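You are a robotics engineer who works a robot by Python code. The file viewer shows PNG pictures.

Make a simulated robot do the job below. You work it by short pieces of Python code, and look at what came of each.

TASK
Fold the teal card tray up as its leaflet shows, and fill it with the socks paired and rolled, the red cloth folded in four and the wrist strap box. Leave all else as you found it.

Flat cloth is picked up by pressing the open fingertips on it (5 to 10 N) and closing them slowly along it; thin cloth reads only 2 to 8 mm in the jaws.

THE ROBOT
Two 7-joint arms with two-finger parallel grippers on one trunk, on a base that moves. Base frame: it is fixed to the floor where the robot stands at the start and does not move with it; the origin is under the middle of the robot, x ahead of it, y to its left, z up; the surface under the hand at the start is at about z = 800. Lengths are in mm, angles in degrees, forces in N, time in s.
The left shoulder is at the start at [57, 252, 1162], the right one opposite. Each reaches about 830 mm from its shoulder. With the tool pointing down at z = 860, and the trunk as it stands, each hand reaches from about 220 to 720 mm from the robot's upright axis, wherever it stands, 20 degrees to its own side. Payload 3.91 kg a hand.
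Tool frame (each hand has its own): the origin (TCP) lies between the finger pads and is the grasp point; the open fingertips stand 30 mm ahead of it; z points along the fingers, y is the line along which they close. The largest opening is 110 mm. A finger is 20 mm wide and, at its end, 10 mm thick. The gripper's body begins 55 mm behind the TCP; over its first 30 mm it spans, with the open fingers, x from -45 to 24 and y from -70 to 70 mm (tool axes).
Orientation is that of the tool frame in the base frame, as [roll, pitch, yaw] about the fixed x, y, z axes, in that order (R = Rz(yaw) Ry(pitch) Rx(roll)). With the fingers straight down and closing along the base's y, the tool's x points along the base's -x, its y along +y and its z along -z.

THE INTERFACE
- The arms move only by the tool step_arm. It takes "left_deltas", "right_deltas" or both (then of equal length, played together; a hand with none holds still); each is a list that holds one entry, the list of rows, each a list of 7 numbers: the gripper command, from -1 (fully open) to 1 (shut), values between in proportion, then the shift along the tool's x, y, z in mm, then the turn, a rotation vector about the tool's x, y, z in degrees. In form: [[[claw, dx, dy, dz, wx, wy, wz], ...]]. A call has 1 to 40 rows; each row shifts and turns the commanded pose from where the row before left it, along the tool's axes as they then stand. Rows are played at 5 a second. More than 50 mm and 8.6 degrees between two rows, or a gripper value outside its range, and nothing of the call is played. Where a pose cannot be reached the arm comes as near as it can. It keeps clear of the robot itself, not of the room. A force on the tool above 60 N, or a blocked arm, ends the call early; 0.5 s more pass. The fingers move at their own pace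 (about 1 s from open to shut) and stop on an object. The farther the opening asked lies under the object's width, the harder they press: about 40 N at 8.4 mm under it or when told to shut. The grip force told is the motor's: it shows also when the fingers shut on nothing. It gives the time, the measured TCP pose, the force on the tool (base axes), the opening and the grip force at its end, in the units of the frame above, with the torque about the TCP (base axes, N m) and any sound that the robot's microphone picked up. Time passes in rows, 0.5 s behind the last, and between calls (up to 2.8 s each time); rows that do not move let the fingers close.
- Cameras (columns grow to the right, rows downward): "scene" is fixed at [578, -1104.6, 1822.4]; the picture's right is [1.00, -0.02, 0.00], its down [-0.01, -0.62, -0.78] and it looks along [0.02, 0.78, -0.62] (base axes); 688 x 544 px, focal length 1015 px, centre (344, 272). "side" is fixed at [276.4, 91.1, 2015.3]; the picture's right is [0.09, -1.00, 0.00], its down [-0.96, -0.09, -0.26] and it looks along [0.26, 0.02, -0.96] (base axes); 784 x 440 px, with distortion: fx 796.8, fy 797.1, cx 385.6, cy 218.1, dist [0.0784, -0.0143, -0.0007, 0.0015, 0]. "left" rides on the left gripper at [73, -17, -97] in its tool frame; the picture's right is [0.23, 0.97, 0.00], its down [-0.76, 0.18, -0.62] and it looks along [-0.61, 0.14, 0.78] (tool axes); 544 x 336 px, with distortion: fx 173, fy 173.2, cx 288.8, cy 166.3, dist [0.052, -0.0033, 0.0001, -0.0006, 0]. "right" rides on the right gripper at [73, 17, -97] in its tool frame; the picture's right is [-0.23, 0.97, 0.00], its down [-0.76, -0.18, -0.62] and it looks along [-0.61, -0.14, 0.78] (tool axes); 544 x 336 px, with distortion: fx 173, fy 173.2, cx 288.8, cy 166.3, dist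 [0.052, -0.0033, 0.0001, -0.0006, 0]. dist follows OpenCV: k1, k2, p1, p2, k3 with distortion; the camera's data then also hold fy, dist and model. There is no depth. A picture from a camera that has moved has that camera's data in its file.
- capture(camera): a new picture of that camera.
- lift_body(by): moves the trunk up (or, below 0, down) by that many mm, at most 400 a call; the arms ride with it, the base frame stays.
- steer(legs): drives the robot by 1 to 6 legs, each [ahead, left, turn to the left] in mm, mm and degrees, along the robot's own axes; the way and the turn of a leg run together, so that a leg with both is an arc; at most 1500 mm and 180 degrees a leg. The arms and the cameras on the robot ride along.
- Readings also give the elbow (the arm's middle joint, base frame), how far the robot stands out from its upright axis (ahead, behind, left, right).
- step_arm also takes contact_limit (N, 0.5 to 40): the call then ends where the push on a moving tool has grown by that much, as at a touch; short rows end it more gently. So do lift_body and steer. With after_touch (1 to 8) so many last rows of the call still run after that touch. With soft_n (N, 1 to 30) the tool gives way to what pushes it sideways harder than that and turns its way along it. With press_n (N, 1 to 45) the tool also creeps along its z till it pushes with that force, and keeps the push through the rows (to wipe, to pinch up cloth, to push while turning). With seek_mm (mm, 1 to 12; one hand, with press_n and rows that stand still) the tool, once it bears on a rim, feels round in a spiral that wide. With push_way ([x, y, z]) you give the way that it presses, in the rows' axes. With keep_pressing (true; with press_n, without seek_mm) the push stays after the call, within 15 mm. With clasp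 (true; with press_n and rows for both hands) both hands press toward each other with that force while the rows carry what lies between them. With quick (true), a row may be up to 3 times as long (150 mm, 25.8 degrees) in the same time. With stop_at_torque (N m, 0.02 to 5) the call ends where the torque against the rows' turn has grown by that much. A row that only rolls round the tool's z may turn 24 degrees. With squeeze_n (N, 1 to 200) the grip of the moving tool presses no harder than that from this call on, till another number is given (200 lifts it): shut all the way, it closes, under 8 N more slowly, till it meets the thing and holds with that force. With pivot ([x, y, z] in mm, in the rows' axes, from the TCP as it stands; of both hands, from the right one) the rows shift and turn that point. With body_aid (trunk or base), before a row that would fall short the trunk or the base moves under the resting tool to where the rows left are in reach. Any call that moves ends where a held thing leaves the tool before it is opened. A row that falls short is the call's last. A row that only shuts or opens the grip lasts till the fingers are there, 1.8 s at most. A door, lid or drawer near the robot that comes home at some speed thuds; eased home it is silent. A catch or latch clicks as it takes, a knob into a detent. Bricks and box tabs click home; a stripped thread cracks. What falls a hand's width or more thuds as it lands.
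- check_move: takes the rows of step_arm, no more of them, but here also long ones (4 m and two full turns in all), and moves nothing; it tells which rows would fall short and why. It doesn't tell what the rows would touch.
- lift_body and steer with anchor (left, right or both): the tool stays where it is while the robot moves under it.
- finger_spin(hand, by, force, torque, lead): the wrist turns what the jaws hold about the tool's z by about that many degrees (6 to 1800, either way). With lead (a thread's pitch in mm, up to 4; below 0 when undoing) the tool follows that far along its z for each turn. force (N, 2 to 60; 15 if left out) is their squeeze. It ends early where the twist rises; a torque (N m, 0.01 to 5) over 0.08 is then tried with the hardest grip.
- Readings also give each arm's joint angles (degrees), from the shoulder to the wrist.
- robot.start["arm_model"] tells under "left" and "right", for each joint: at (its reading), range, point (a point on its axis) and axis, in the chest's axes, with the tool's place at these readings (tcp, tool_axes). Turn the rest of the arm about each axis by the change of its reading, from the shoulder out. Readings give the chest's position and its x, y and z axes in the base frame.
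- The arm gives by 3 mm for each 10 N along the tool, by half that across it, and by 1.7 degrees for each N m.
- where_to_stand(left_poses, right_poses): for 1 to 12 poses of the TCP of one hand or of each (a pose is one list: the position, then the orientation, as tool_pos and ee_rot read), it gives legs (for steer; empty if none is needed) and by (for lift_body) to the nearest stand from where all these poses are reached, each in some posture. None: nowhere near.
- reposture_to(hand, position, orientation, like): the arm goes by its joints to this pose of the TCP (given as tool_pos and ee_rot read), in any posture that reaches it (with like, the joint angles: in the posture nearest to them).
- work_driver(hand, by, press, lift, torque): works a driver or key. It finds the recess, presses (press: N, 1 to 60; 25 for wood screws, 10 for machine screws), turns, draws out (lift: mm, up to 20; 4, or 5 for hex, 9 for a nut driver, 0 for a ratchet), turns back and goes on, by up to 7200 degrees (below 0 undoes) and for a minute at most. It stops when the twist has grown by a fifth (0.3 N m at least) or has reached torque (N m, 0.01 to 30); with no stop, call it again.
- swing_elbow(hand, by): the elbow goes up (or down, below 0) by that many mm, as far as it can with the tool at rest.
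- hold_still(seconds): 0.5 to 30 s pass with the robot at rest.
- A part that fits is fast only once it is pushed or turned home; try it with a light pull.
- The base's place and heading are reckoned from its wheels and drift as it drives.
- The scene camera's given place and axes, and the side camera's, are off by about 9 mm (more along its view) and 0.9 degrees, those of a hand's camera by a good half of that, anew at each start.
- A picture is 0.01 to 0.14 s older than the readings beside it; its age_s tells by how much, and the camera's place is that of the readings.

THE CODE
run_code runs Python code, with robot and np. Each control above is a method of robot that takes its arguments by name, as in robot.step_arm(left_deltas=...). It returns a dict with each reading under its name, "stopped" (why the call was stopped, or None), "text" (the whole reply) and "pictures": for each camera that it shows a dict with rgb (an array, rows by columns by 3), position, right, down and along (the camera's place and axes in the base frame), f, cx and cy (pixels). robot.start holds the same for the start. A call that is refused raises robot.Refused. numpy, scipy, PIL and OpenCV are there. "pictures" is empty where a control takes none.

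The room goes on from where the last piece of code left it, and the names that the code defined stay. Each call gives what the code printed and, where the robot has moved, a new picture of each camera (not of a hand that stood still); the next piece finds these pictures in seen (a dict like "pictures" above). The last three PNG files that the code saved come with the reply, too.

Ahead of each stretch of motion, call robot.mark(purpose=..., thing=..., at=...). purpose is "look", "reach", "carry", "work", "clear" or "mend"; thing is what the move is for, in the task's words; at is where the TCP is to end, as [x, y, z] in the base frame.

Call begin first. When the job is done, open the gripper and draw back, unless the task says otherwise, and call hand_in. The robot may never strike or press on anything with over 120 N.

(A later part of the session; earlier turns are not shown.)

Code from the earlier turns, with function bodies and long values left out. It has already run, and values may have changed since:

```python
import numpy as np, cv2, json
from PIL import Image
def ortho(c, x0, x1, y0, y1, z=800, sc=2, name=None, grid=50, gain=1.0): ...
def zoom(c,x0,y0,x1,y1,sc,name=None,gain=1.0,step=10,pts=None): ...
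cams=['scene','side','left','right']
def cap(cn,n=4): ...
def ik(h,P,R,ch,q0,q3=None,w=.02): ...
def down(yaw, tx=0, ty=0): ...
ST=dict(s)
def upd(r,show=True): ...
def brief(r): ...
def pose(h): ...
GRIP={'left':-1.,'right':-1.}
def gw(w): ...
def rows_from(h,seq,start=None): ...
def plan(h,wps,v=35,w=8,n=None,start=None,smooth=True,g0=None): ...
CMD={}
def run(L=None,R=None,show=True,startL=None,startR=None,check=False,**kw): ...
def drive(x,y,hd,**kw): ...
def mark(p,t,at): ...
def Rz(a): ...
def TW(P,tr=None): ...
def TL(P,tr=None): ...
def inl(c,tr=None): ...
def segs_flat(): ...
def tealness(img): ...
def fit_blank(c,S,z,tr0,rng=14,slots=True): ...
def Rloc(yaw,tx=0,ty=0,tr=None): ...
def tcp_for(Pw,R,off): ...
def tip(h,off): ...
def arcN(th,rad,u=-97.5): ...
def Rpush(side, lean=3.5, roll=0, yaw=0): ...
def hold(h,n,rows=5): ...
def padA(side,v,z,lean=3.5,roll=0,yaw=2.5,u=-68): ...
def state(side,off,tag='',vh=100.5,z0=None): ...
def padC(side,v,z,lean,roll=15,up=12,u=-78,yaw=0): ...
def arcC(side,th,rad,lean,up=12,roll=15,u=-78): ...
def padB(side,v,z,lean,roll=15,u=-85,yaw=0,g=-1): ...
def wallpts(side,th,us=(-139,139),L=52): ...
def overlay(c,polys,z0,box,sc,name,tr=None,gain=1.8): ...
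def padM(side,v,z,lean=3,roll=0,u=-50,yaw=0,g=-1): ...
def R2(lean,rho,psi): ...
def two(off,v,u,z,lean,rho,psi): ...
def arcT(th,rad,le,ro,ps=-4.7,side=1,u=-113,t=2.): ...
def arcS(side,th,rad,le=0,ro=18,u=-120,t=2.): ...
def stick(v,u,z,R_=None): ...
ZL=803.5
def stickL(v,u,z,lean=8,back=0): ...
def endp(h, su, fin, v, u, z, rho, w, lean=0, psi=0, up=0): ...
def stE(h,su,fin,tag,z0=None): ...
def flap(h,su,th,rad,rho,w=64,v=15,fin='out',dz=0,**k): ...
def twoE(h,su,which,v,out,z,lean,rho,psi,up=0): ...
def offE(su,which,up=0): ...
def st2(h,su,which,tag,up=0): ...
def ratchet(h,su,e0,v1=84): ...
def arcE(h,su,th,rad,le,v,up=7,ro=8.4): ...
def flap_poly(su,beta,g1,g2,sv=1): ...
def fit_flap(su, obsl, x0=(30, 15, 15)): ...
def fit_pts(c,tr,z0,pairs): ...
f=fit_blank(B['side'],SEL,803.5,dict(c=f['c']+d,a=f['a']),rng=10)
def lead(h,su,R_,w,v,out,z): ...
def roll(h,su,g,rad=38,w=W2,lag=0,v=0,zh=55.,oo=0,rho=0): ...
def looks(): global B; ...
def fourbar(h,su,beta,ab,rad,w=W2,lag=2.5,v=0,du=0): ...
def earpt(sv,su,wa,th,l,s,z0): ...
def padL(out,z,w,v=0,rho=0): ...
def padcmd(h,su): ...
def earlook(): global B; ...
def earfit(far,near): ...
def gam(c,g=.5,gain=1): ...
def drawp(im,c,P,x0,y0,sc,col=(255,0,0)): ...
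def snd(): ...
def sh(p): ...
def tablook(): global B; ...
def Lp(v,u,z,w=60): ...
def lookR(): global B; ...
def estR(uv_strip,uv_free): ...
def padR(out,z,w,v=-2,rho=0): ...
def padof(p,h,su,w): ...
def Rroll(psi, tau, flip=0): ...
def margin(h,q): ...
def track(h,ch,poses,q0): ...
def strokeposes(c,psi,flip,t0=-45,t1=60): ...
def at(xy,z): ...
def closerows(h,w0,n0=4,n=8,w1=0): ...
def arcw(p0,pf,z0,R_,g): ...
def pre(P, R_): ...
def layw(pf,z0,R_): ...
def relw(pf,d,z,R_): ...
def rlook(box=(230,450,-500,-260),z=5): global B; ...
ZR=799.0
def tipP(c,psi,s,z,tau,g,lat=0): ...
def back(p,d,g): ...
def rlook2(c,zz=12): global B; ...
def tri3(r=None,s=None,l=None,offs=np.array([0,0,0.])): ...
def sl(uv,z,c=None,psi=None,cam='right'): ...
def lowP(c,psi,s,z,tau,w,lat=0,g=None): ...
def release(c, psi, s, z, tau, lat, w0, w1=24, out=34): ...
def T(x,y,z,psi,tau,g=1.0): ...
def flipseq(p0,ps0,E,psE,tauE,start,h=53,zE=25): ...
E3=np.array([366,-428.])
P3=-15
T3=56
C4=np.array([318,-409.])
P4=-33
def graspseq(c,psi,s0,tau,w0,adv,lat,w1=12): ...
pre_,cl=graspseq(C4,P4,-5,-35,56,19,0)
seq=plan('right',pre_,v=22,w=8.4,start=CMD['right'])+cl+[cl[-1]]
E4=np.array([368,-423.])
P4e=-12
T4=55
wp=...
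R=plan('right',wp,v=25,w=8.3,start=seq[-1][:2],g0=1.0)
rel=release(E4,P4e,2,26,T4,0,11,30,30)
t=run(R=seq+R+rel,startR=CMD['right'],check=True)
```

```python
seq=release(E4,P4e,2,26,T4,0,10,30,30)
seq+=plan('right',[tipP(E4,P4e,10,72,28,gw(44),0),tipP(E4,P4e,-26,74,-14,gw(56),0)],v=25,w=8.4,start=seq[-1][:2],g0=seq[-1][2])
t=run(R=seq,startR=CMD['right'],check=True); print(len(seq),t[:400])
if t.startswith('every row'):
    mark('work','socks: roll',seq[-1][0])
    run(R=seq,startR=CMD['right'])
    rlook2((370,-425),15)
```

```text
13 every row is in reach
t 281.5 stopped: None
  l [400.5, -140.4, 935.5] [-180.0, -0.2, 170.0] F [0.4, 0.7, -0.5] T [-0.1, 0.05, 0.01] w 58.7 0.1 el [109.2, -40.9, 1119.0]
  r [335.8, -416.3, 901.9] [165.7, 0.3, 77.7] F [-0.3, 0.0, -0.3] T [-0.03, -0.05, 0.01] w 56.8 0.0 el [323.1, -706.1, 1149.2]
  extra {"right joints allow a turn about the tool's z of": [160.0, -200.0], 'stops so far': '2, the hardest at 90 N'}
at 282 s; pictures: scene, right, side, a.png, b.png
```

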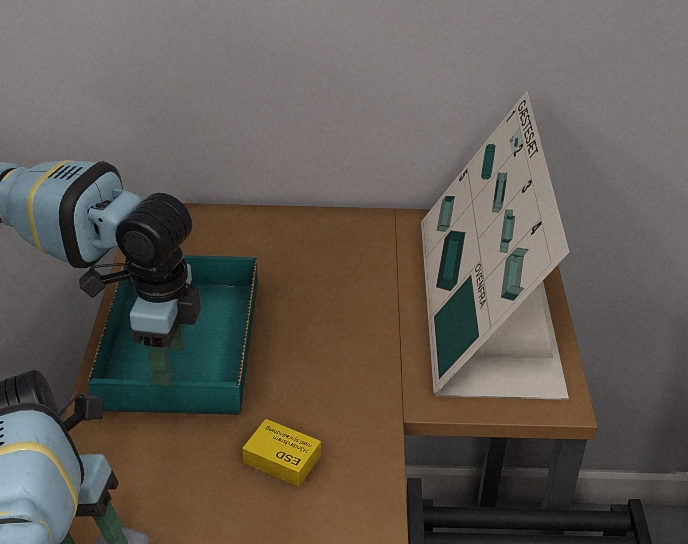

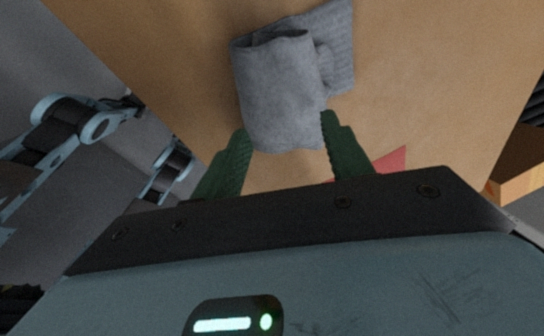

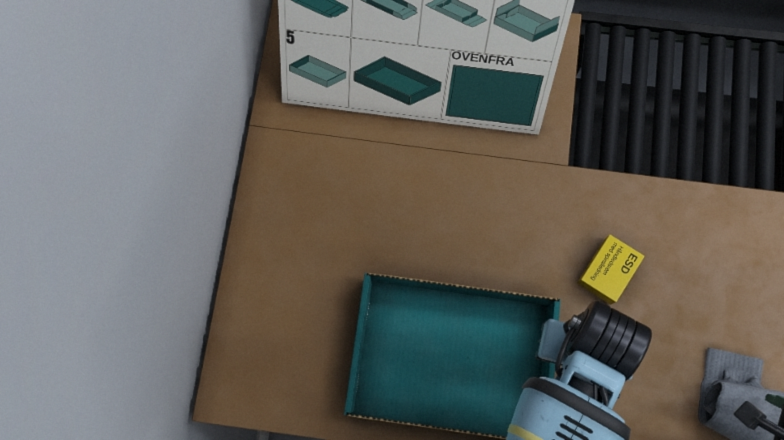

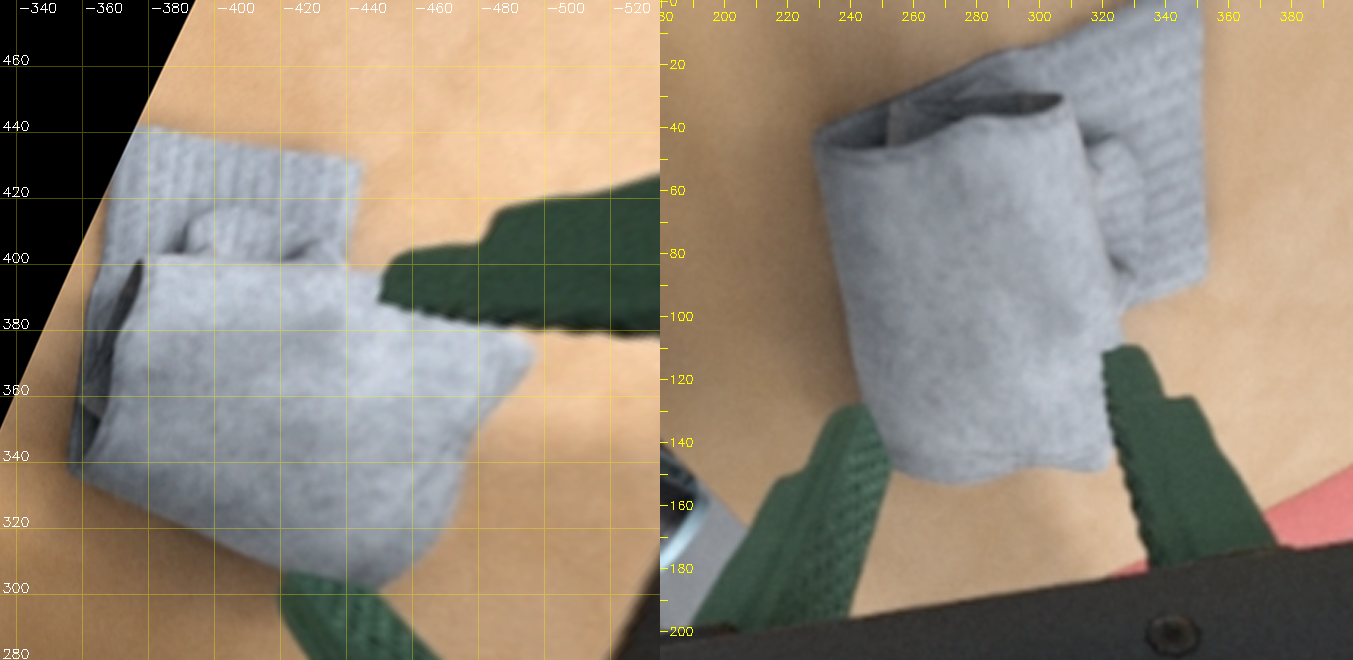

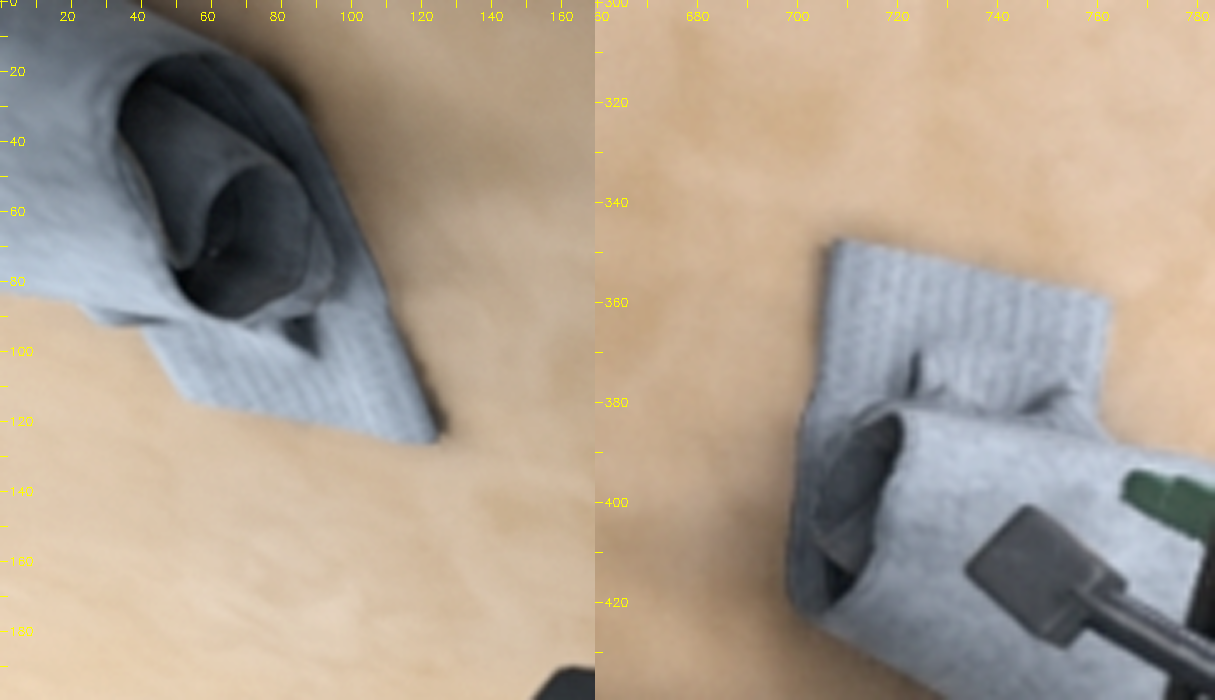

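```python
C5=np.array([313,-408.]); P5=-20
pre_,cl=graspseq(C5,P5,-5,-33,62,24,0)
seq=plan('right',pre_,v=22,w=8.4,start=CMD['right'])+cl+[cl[-1]]
for E5,P5e,T5 in(((405,-417),-12,50),((400,-417),-14,48),((400,-417),-14,44),((395,-417),-15,42)):
    E5=np.array(E5,float)
    wp=[T(318,-409,30,-19,-25),T(308,-406,54,-17,-10),T(324,-408,66,-15,8),T(356,-412,63,-13,26),T(E5[0]-17,-415,48,P5e,T5-10),T(*E5,29,P5e,T5)]
    R=plan('right',wp,v=25,w=8.3,start=seq[-1][:2],g0=1.0)
    rel=release(E5,P5e,2,27,T5,0,11,32,32)
    t=run(R=seq+R+rel,startR=CMD['right'],check=True); print(E5,T5,len(seq),len(R),t[:140])
    if t.startswith('every row'): break
if t.startswith('every row'):
    mark('work','socks: roll',R[-1][0])
    run(R=seq,startR=CMD['right'],squeeze_n=15)
    if ST['right_gripper_width']>3:
        run(R=R,startR=CMD['right'])
    rlook2((390,-420))
```

```text
[ 405. -417.] 50 12 11 right hand would fall short: row 23, 27 (row 23: the arm is stretched; short by 7.0 mm and 2.0 degrees; the last pose is in reach with the t
[ 400. -417.] 48 12 10 right hand would fall short: row 26 (row 26: the arm is stretched; short by 7.0 mm and 0.0 degrees; the last pose is in reach with the trunk
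[ 400. -417.] 44 12 10 every row is in reach
t 284.8 stopped: None
  l [400.0, -140.4, 935.9] [-180.0, -0.1, 169.9] F [0.3, 0.5, -0.5] T [-0.07, 0.04, 0.0] w 58.7 0.0 el [109.2, -40.9, 1119.0]
  r [320.3, -410.3, 836.8] [146.7, 0.0, 70.0] F [-1.8, -0.4, 6.9] T [-0.01, 0.02, 0.02] w 26.0 2.6 el [317.9, -643.0, 1115.1]
  extra {"right joints allow a turn about the tool's z of": [150.0, -240.0], 'stops so far': '2, the hardest at 90 N'}
t 287.4 stopped: None
  l [400.3, -140.2, 935.7] [-180.0, -0.1, 169.9] F [0.2, 0.8, -0.4] T [-0.1, 0.03, 0.0] w 58.7 0.1 el [109.2, -40.9, 1119.0]
  r [419.4, -421.8, 850.3] [-136.1, 0.2, 76.1] F [-0.2, -0.4, 0.7] T [0.04, -0.05, -0.03] w 12.2 12.9 el [304.0, -624.9, 1068.2]
  extra {"right joints allow a turn about the tool's z of": [210.0, -130.0], 'stops so far': '2, the hardest at 90 N'}
at 287 s; pictures: scene, right, side, a.png, b.png
```

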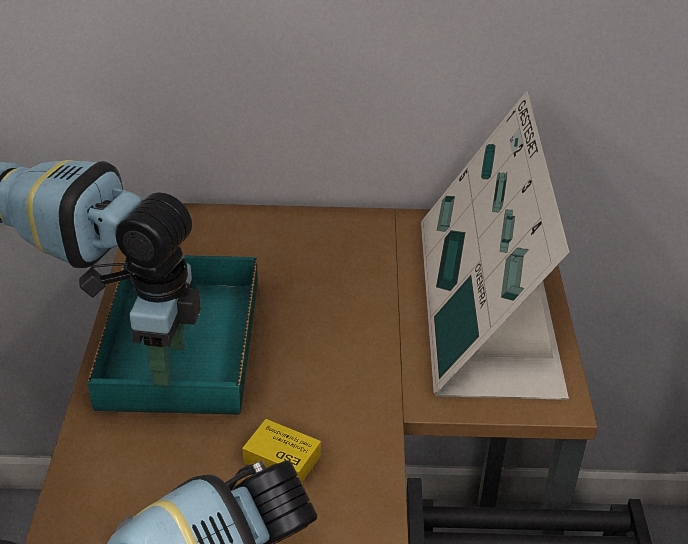

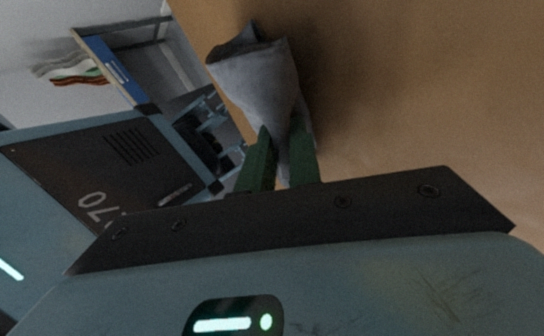

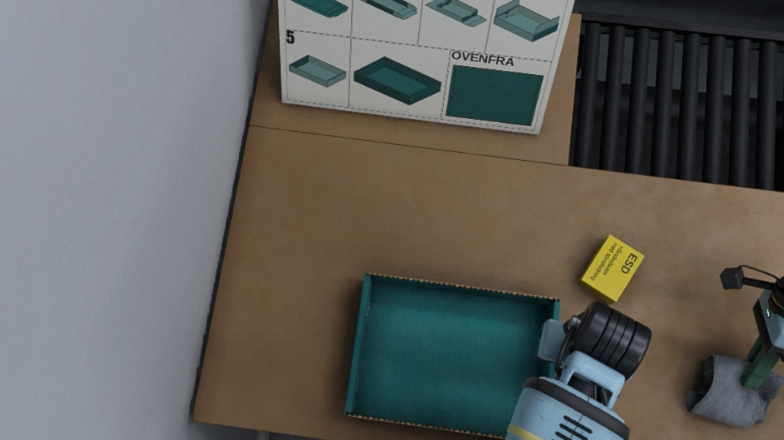

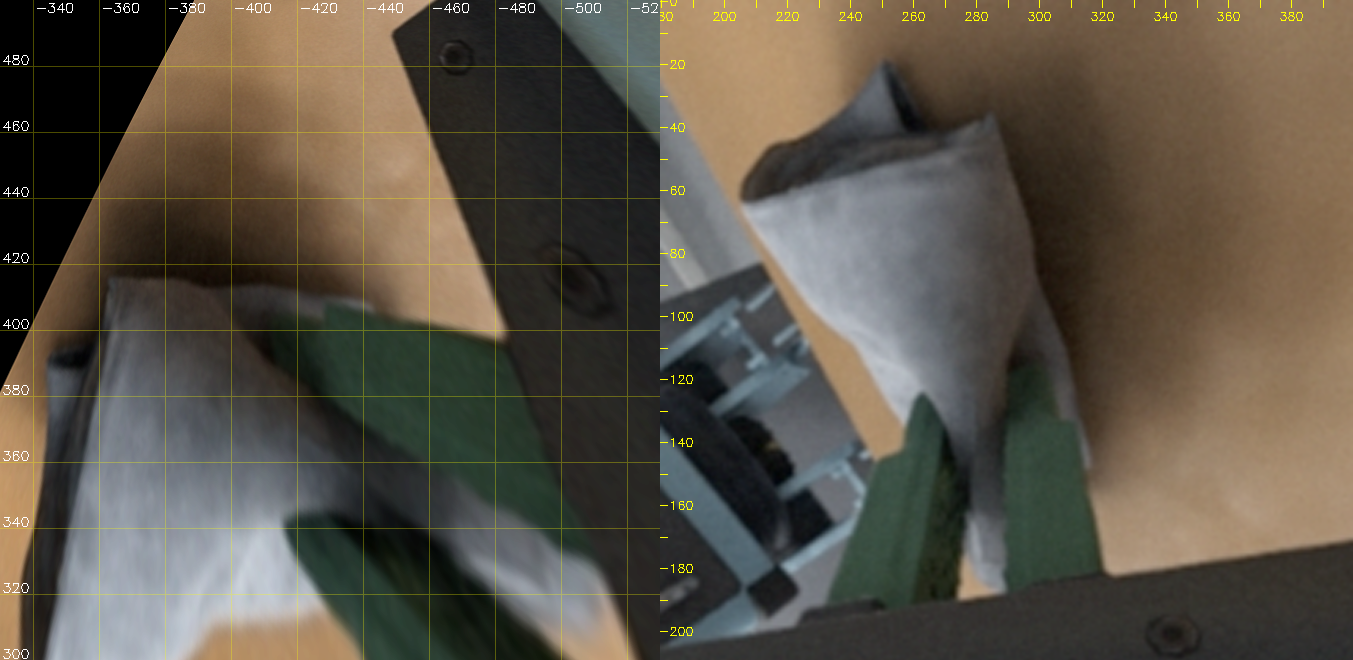

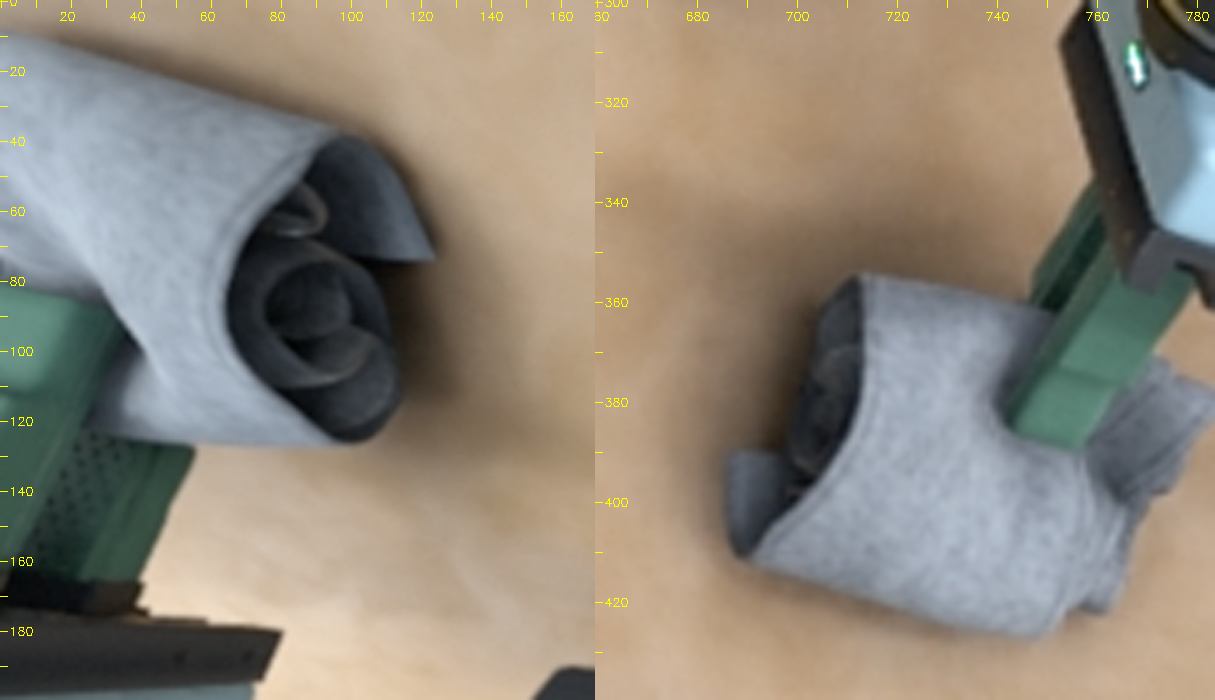

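```python
seq=[tipP(E5,P5e,-6,28,T5,1.0),tipP(E5,P5e,-10,26,T5,1.0)]+release(E5,P5e,-10,26,T5,0,12,34,36)
seq+=plan('right',[tipP(E5,P5e,15,85,25,gw(44),-15),(np.array([400,-600,950.]),down(-70),gw(46))],v=32,w=8.4,start=seq[-1][:2],g0=seq[-1][2])
pl,Rl=pose('left')
L=[(pl,Rl,GRIP['left'])]*8+plan('left',[(np.array([378,-300,935.]),down(-80),gw(96)),(np.array([368,-395,915.]),down(-102),gw(100))],v=32,w=8.4)
t=run(L=L,R=seq,startR=CMD['right'],check=True); print(len(seq),len(L),t[:400])
if t.startswith('every row'):
    mark('clear','socks',seq[-1][0])
    run(L=L,R=seq,startR=CMD['right'])
    B={k:cap(k,5) for k in cams}
    a=ortho(B['left'],280,470,-510,-310,ZL+15,3.3,None,20,1.6); b=zoom(gam(B['left'],.8,1.4),170,0,400,210,3,None,1)
    n=min(a.shape[0],b.shape[0]); Image.fromarray(np.hstack([a[:n],b[:n]])).save('a.png')
    ortho(B['right'],200,560,-860,-330,ZR+1,2.2,'b.png',50,1.4)
```

```text
14 20 every row is in reach
t 291.9 stopped: None
  l [368.4, -396.0, 914.5] [-180.0, 0.1, 78.2] F [0.2, 1.0, -0.4] T [-0.12, 0.03, 0.0] w 98.9 0.1 el [150.0, -177.3, 1112.2]
  r [398.9, -599.7, 951.2] [179.9, 0.2, 110.1] F [-0.5, -0.2, 0.2] T [0.03, -0.06, 0.01] w 45.5 0.0 el [262.0, -875.0, 1156.1]
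  extra {"left joints allow a turn about the tool's z of": [120.0, -230.0], "right joints allow a turn about the tool's z of": [210.0, -130.0], 'stops so far': '2, the hardest at 90 N'}
at 292 s; pictures: scene, right, left, side, a.png, b.png
```

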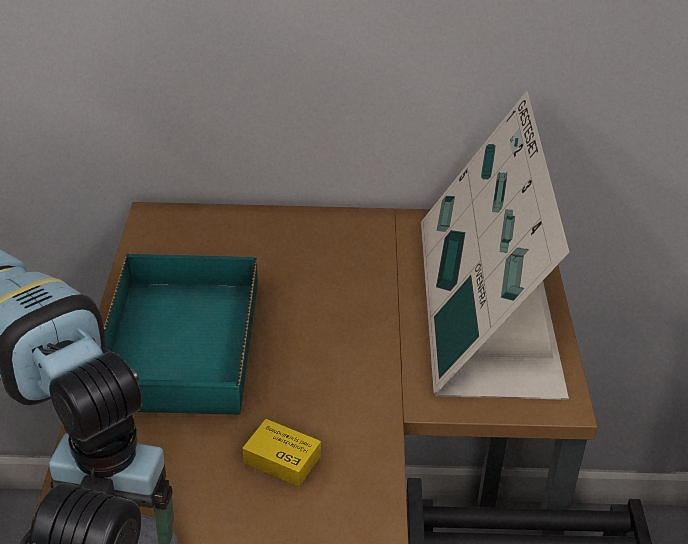

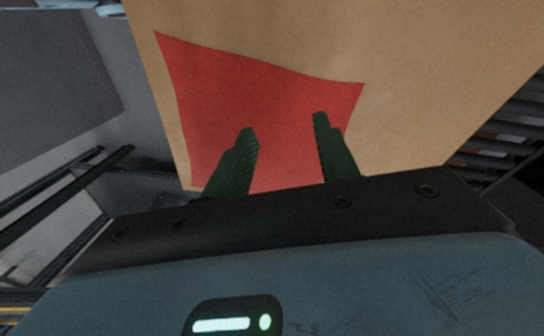

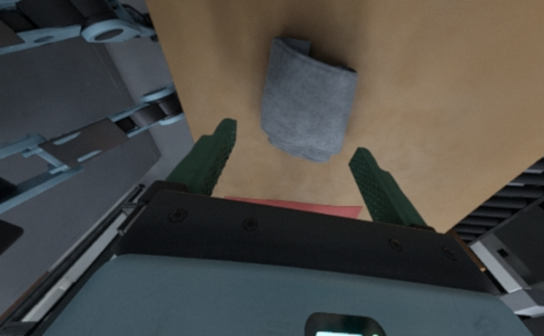

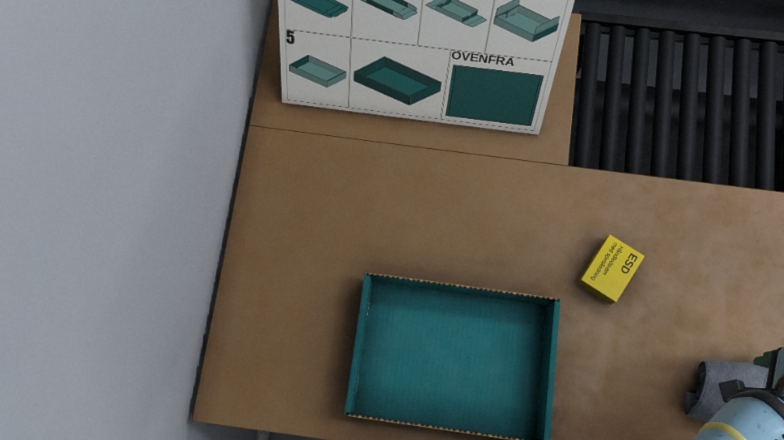

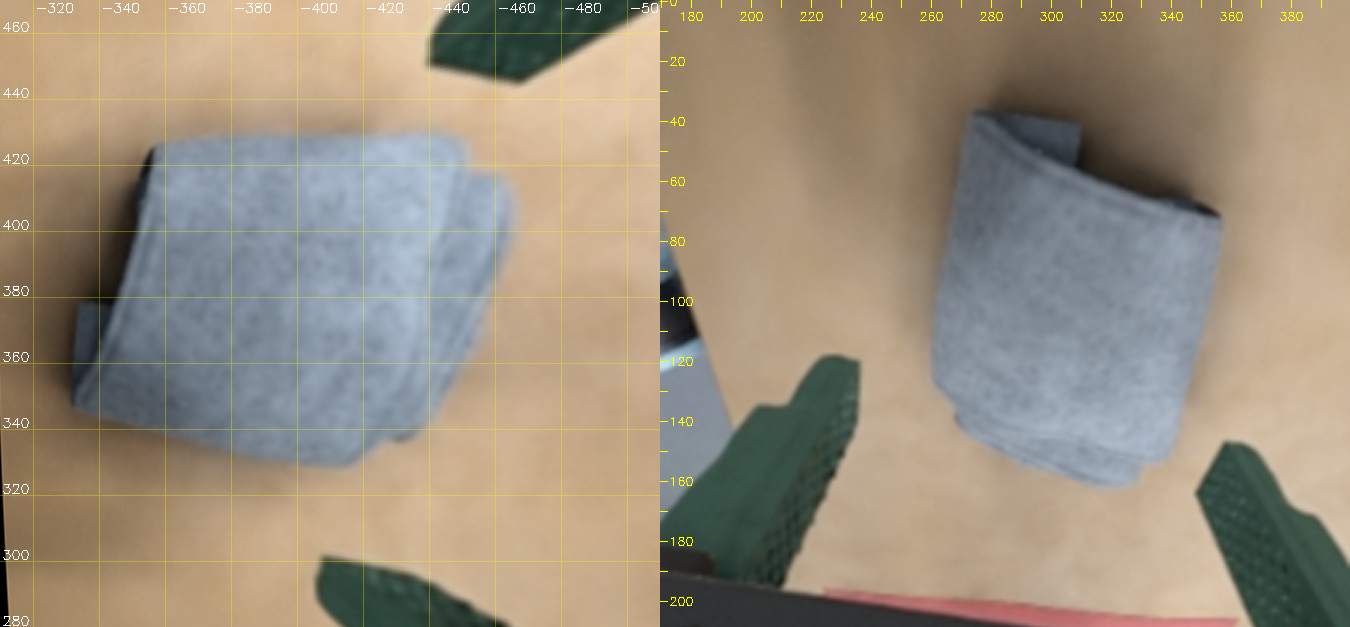

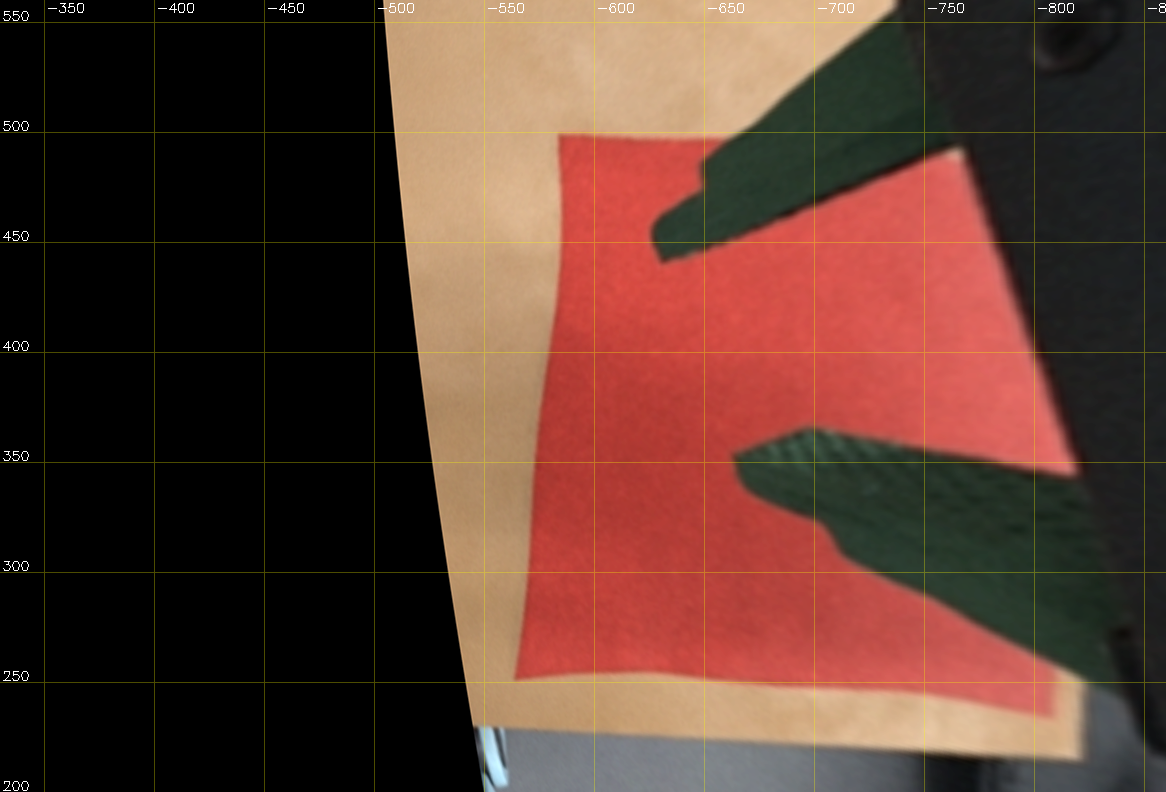

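```python
YS=-96; dS=np.array([np.cos(np.radians(-6)),np.sin(np.radians(-6))]); cS=np.array([380,-394.])
def Lg(sfront,w,z,g=None): return (at(cS+(sfront-w/2)*dS,ZL+30+z),down(YS),gw(w) if g is None else g)
seq=plan('left',[Lg(53,106,40),Lg(53,106,3)],n=4,start=CMD['left'])
seq+=[Lg(s,w,3) for s,w in((51,96),(49,85),(47,73),(45,61),(43,49),(40,37),(37,26))]+[Lg(34,18,3,1.0),Lg(33,16,3,1.0),Lg(33,16,3,1.0)]
t=run(L=seq,startL=CMD['left'],check=True); print(t[:300])
if t.startswith('every row'):
    mark('reach','socks',seq[-1][0])
    run(L=seq,startL=CMD['left'],squeeze_n=9)
    B={k:cap(k,5) for k in ('left','side','scene')}
    a=zoom(gam(B['left'],.8,1.4),180,0,410,210,3.2,None,1); b=zoom(gam(B['side'],.8,1.6),660,300,784,440,4.8,None,1)
    Image.fromarray(np.hstack([a[:670],b[:670]])).save('a.png')
```

```text
every row is in reach
t 295.2 stopped: None
  l [400.1, -396.5, 836.1] [179.9, 0.1, 83.8] F [0.3, 0.7, -0.1] T [-0.09, 0.04, 0.0] w 69.7 0.4 el [142.8, -233.0, 1078.1]
  r [398.9, -599.8, 951.1] [179.9, 0.2, 110.1] F [-0.3, -0.3, 0.0] T [0.04, -0.04, 0.0] w 45.5 0.1 el [262.0, -875.0, 1156.1]
  extra {'left_mean force': [0.31, 0.77, 0.01], 'right_mean force': [-0.22, -0.3, 0.14], "left joints allow a turn about the tool's z of": [50.0, 0.0], 'stops so far': '2, the hardest at 90 N'}
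at 295 s; pictures: scene, left, side, a.png
```

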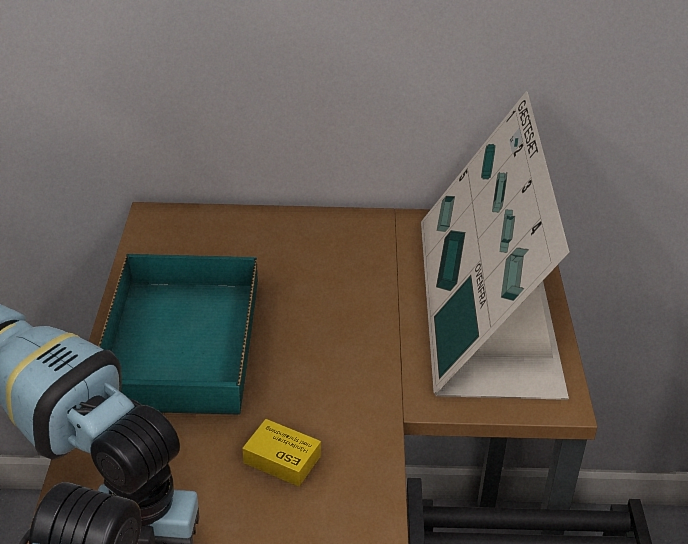

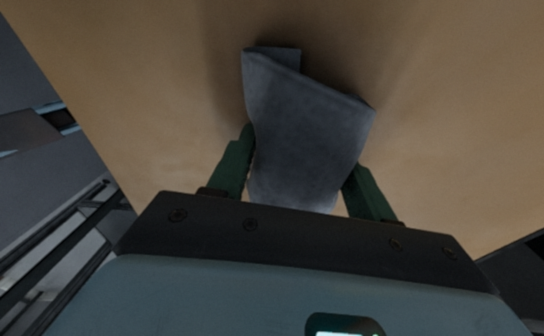

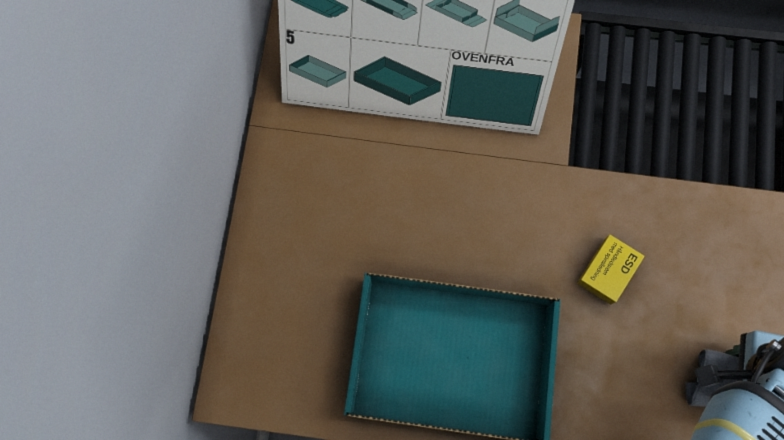

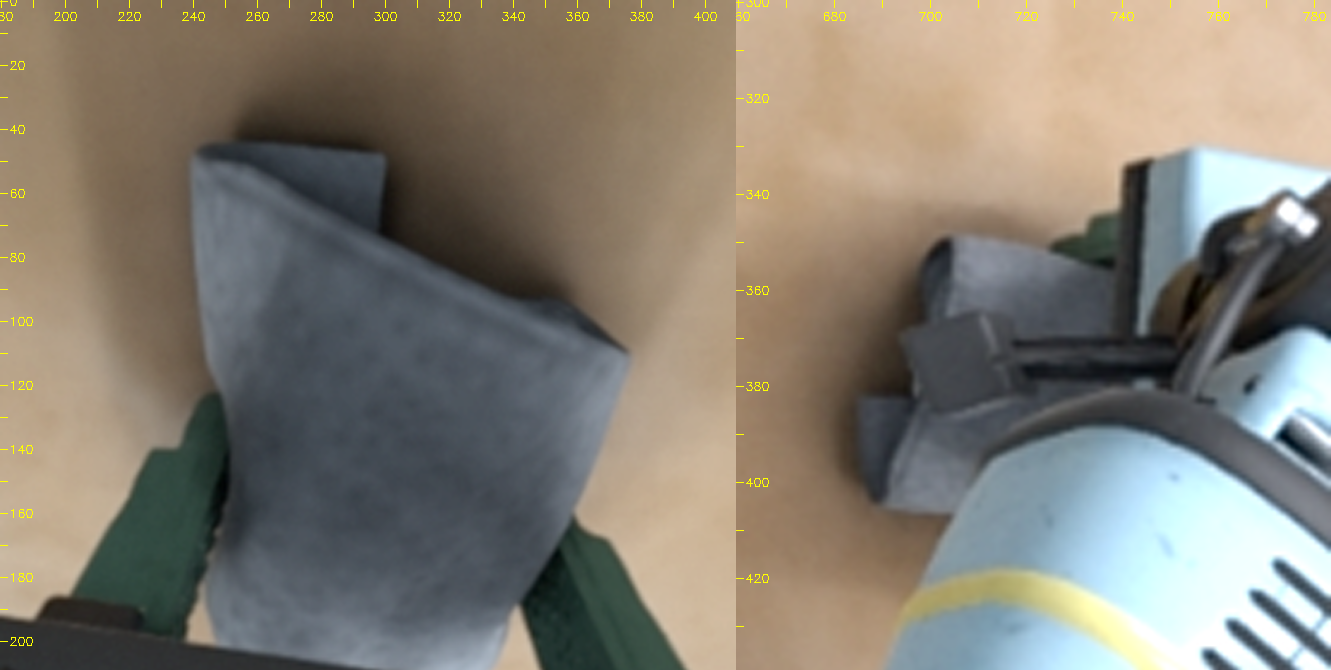

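```python
p_,R_=CMD['left']
run(L=[(p_,R_,1.0)]*4,startL=CMD['left'],squeeze_n=14)
B={k:cap(k,5) for k in ('left','side','scene')}
a=zoom(gam(B['left'],.8,1.4),180,0,410,210,3.2,None,1); b=zoom(gam(B['side'],.8,1.6),660,300,784,440,4.8,None,1)
Image.fromarray(np.hstack([a[:670],b[:670]])).save('a.png')
```

```text
t 298.5 stopped: None
  l [400.1, -396.5, 836.6] [180.0, 0.0, 83.9] F [0.5, 0.6, 0.7] T [-0.06, 0.09, 0.01] w 26.2 6.9 el [142.8, -233.0, 1078.1]
  r [398.9, -599.8, 951.1] [179.9, 0.2, 110.1] F [-0.1, -0.3, 0.2] T [0.03, -0.02, 0.0] w 45.5 0.0 el [262.0, -875.0, 1156.1]
  extra {'left_mean force': [0.52, 0.69, 0.43], 'right_mean force': [-0.22, -0.29, 0.12], "left joints allow a turn about the tool's z of": [50.0, 0.0], 'stops so far': '2, the hardest at 90 N'}
at 299 s; pictures: scene, left, side, a.png
```

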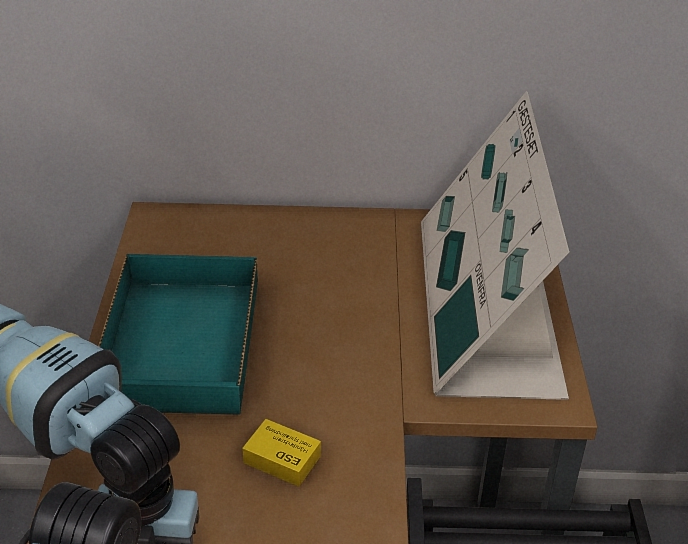

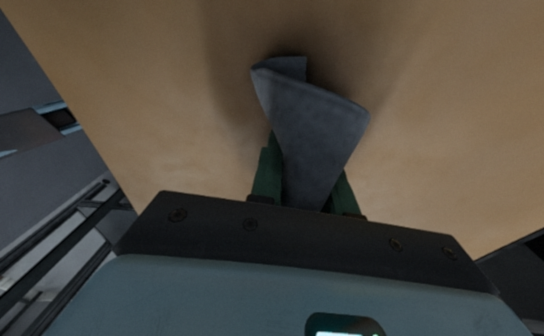

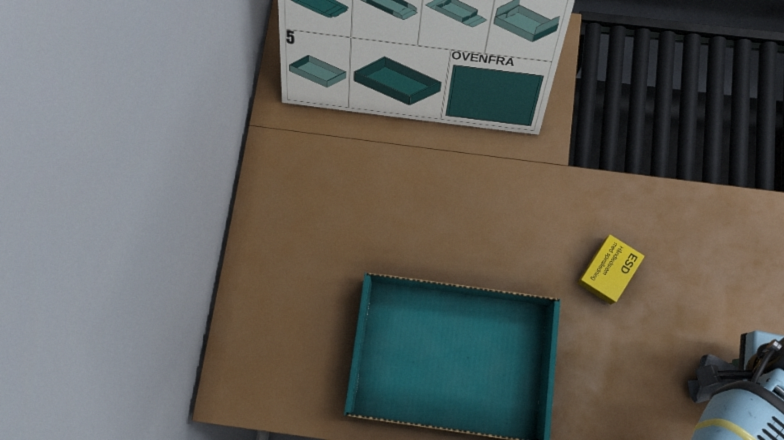

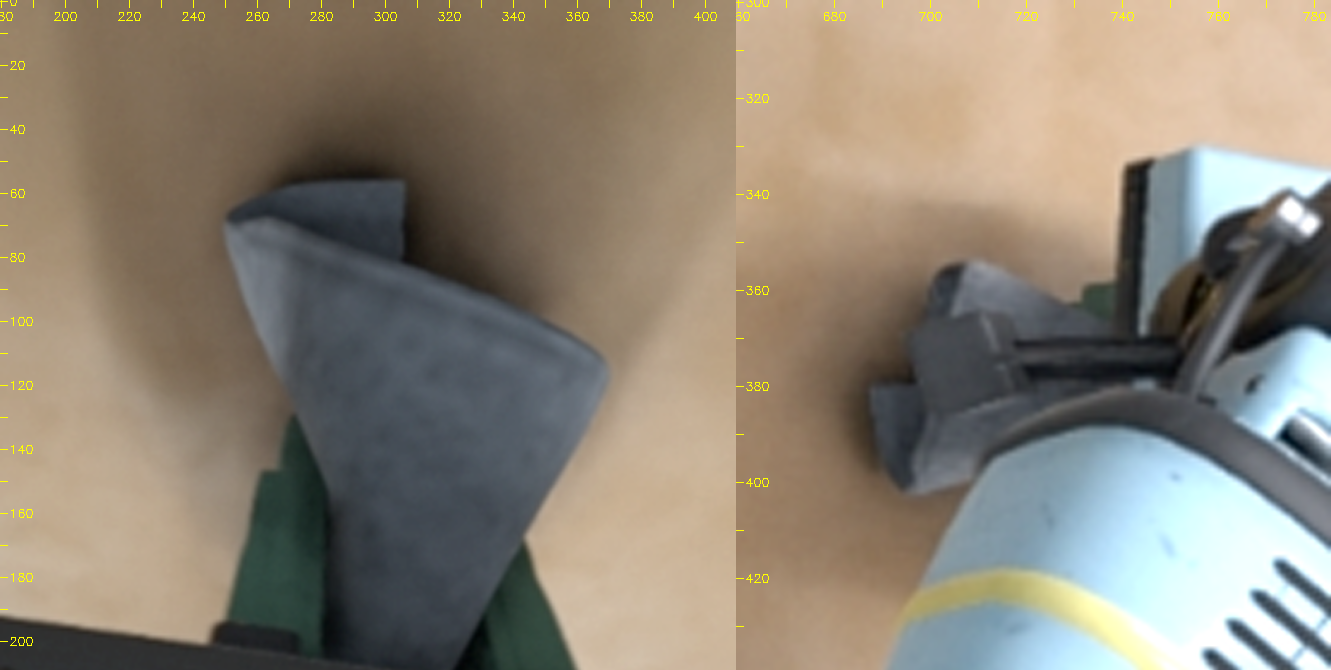

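```python
tgt=TW([-30,-82,0],f)[:2]+[2,3]; YT=-2.4
p_,R_=CMD['left']
L=plan('left',[(p_+[-6,4,35],None,1.0),(np.array([375,-300,ZL+30+95]),down(-66),1.0),(at(tgt,ZL+30+82),down(YT),1.0)],v=32,w=8.3,start=CMD['left'])
t=run(L=L,startL=CMD['left'],check=True); print(tgt,len(L),t[:300])
if t.startswith('every row'):
    mark('carry','socks',L[-1][0])
    run(L=L,startL=CMD['left'],squeeze_n=9)
    B={k:cap(k,5) for k in ('left','side','scene')}
    a=ortho(B['left'],250,520,-200,70,ZL+56,2.5,None,20,1.8); b=zoom(gam(B['scene'],.8,1.6),60,270,260,440,4,None,1)
    Image.fromarray(np.hstack([a[:670],b[:670]])).save('a.png')
```

```text
[358.65 -70.22] 13 every row is in reach
t 301.9 stopped: None
  l [354.2, -69.6, 915.2] [-179.8, 0.2, 177.6] F [0.5, 0.4, -0.6] T [-0.06, 0.06, -0.07] w 24.6 5.8 el [58.1, 21.1, 1100.9]
  r [399.0, -600.0, 951.1] [179.9, 0.2, 110.1] F [-0.3, -0.1, -0.2] T [0.01, -0.04, 0.01] w 45.5 0.0 el [262.0, -875.0, 1161.0]
  extra {"left joints allow a turn about the tool's z of": [190.0, -150.0], 'stops so far': '2, the hardest at 90 N'}
at 302 s; pictures: scene, left, side, a.png
```

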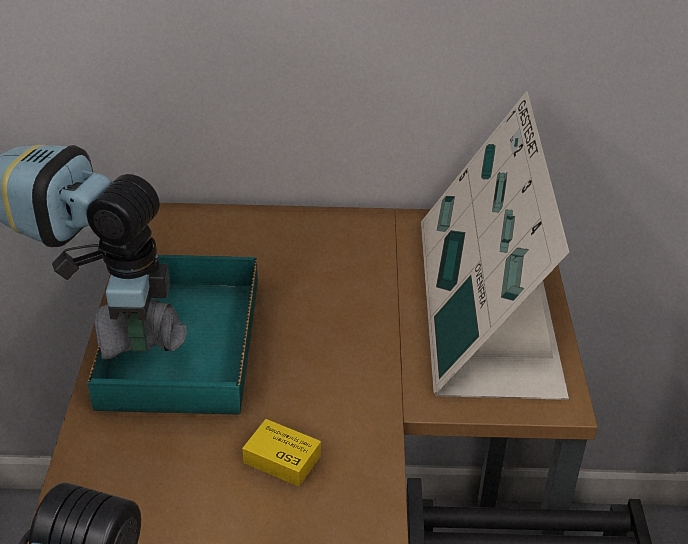

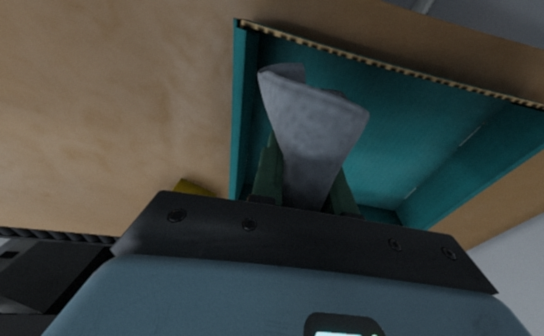

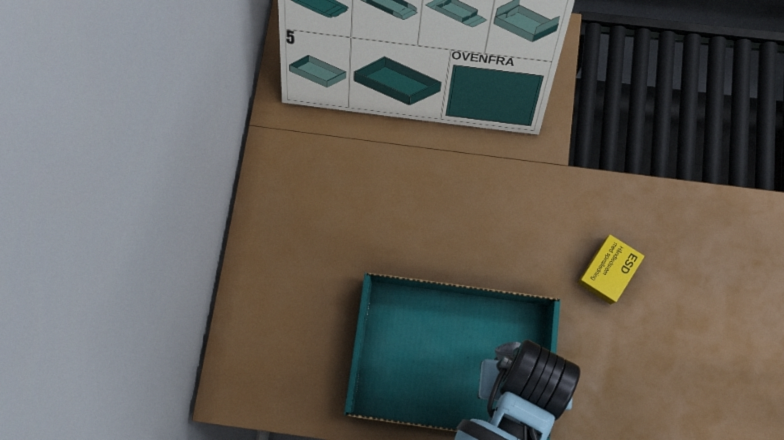

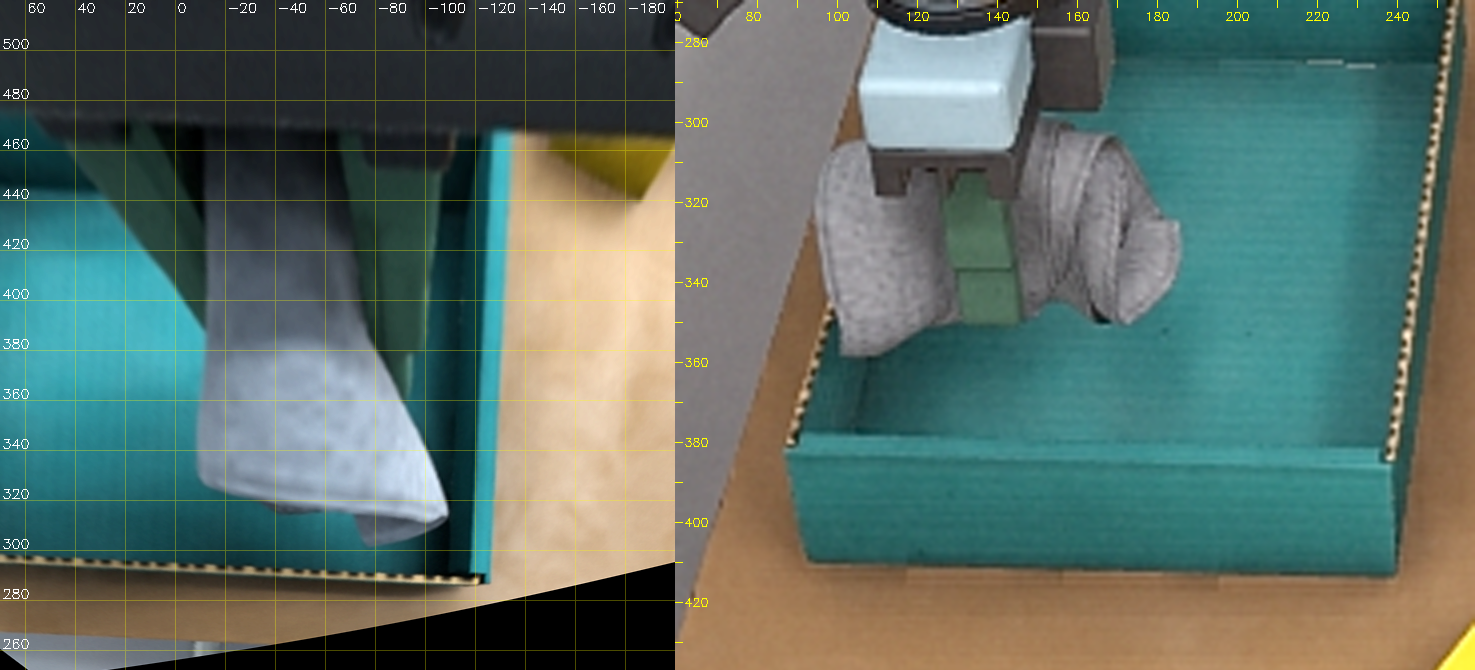

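```python
pl,Rl=pose('left'); tg=np.array([362,-71.])
seq=plan('left',[(at(tg,ZL+30+50),down(YT),1.0),(at(tg,ZL+30+7),down(YT),1.0)],n=5)
mark('carry','socks',seq[-1][0])
run(L=seq)
seq=[(at(tg+[0,d],ZL+30+7),down(YT),gw(w)) for d,w in((1,34),(3,44),(5,54),(7,64),(9,72))]+[(at(tg+[0,9],ZL+30+z),down(YT),gw(72)) for z in(12,30,55,85)]
mark('clear','socks',seq[-1][0])
run(L=seq,startL=CMD['left'],squeeze_n=200)
B={k:cap(k,5) for k in ('left','side','scene')}
a=zoom(gam(B['left'],.7,1.6),190,0,420,210,3.2,None,1); b=zoom(gam(B['scene'],.8,1.6),60,270,260,440,4,None,1)
Image.fromarray(np.hstack([a[:670],b[:670]])).save('a.png')
```

```text
t 303.2 stopped: None
  l [361.7, -71.4, 841.8] [179.6, -0.2, 177.4] F [0.3, 0.9, 1.8] T [-0.1, 0.06, -0.07] w 24.8 5.6 el [65.8, 2.0, 1070.9]
  r [398.8, -599.8, 951.3] [179.9, 0.2, 110.1] F [0.0, 0.0, 0.1] T [0.0, -0.01, 0.01] w 45.5 0.1 el [262.0, -875.0, 1161.0]
  extra {"left joints allow a turn about the tool's z of": [190.0, -160.0], 'stops so far': '2, the hardest at 90 N'}
t 305.7 stopped: None
  l [362.2, -63.0, 918.4] [179.7, -0.2, 177.7] F [0.3, 0.7, -0.5] T [-0.1, 0.03, 0.02] w 72.2 0.0 el [65.1, 16.1, 1107.1]
  r [398.9, -599.8, 951.2] [179.9, 0.2, 110.1] F [-0.3, -0.3, -0.1] T [0.04, -0.05, 0.01] w 45.5 0.0 el [262.1, -875.1, 1160.0]
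  extra {"left joints allow a turn about the tool's z of": [190.0, -170.0], 'stops so far': '2, the hardest at 90 N'}
at 306 s; pictures: scene, left, side, a.png
```

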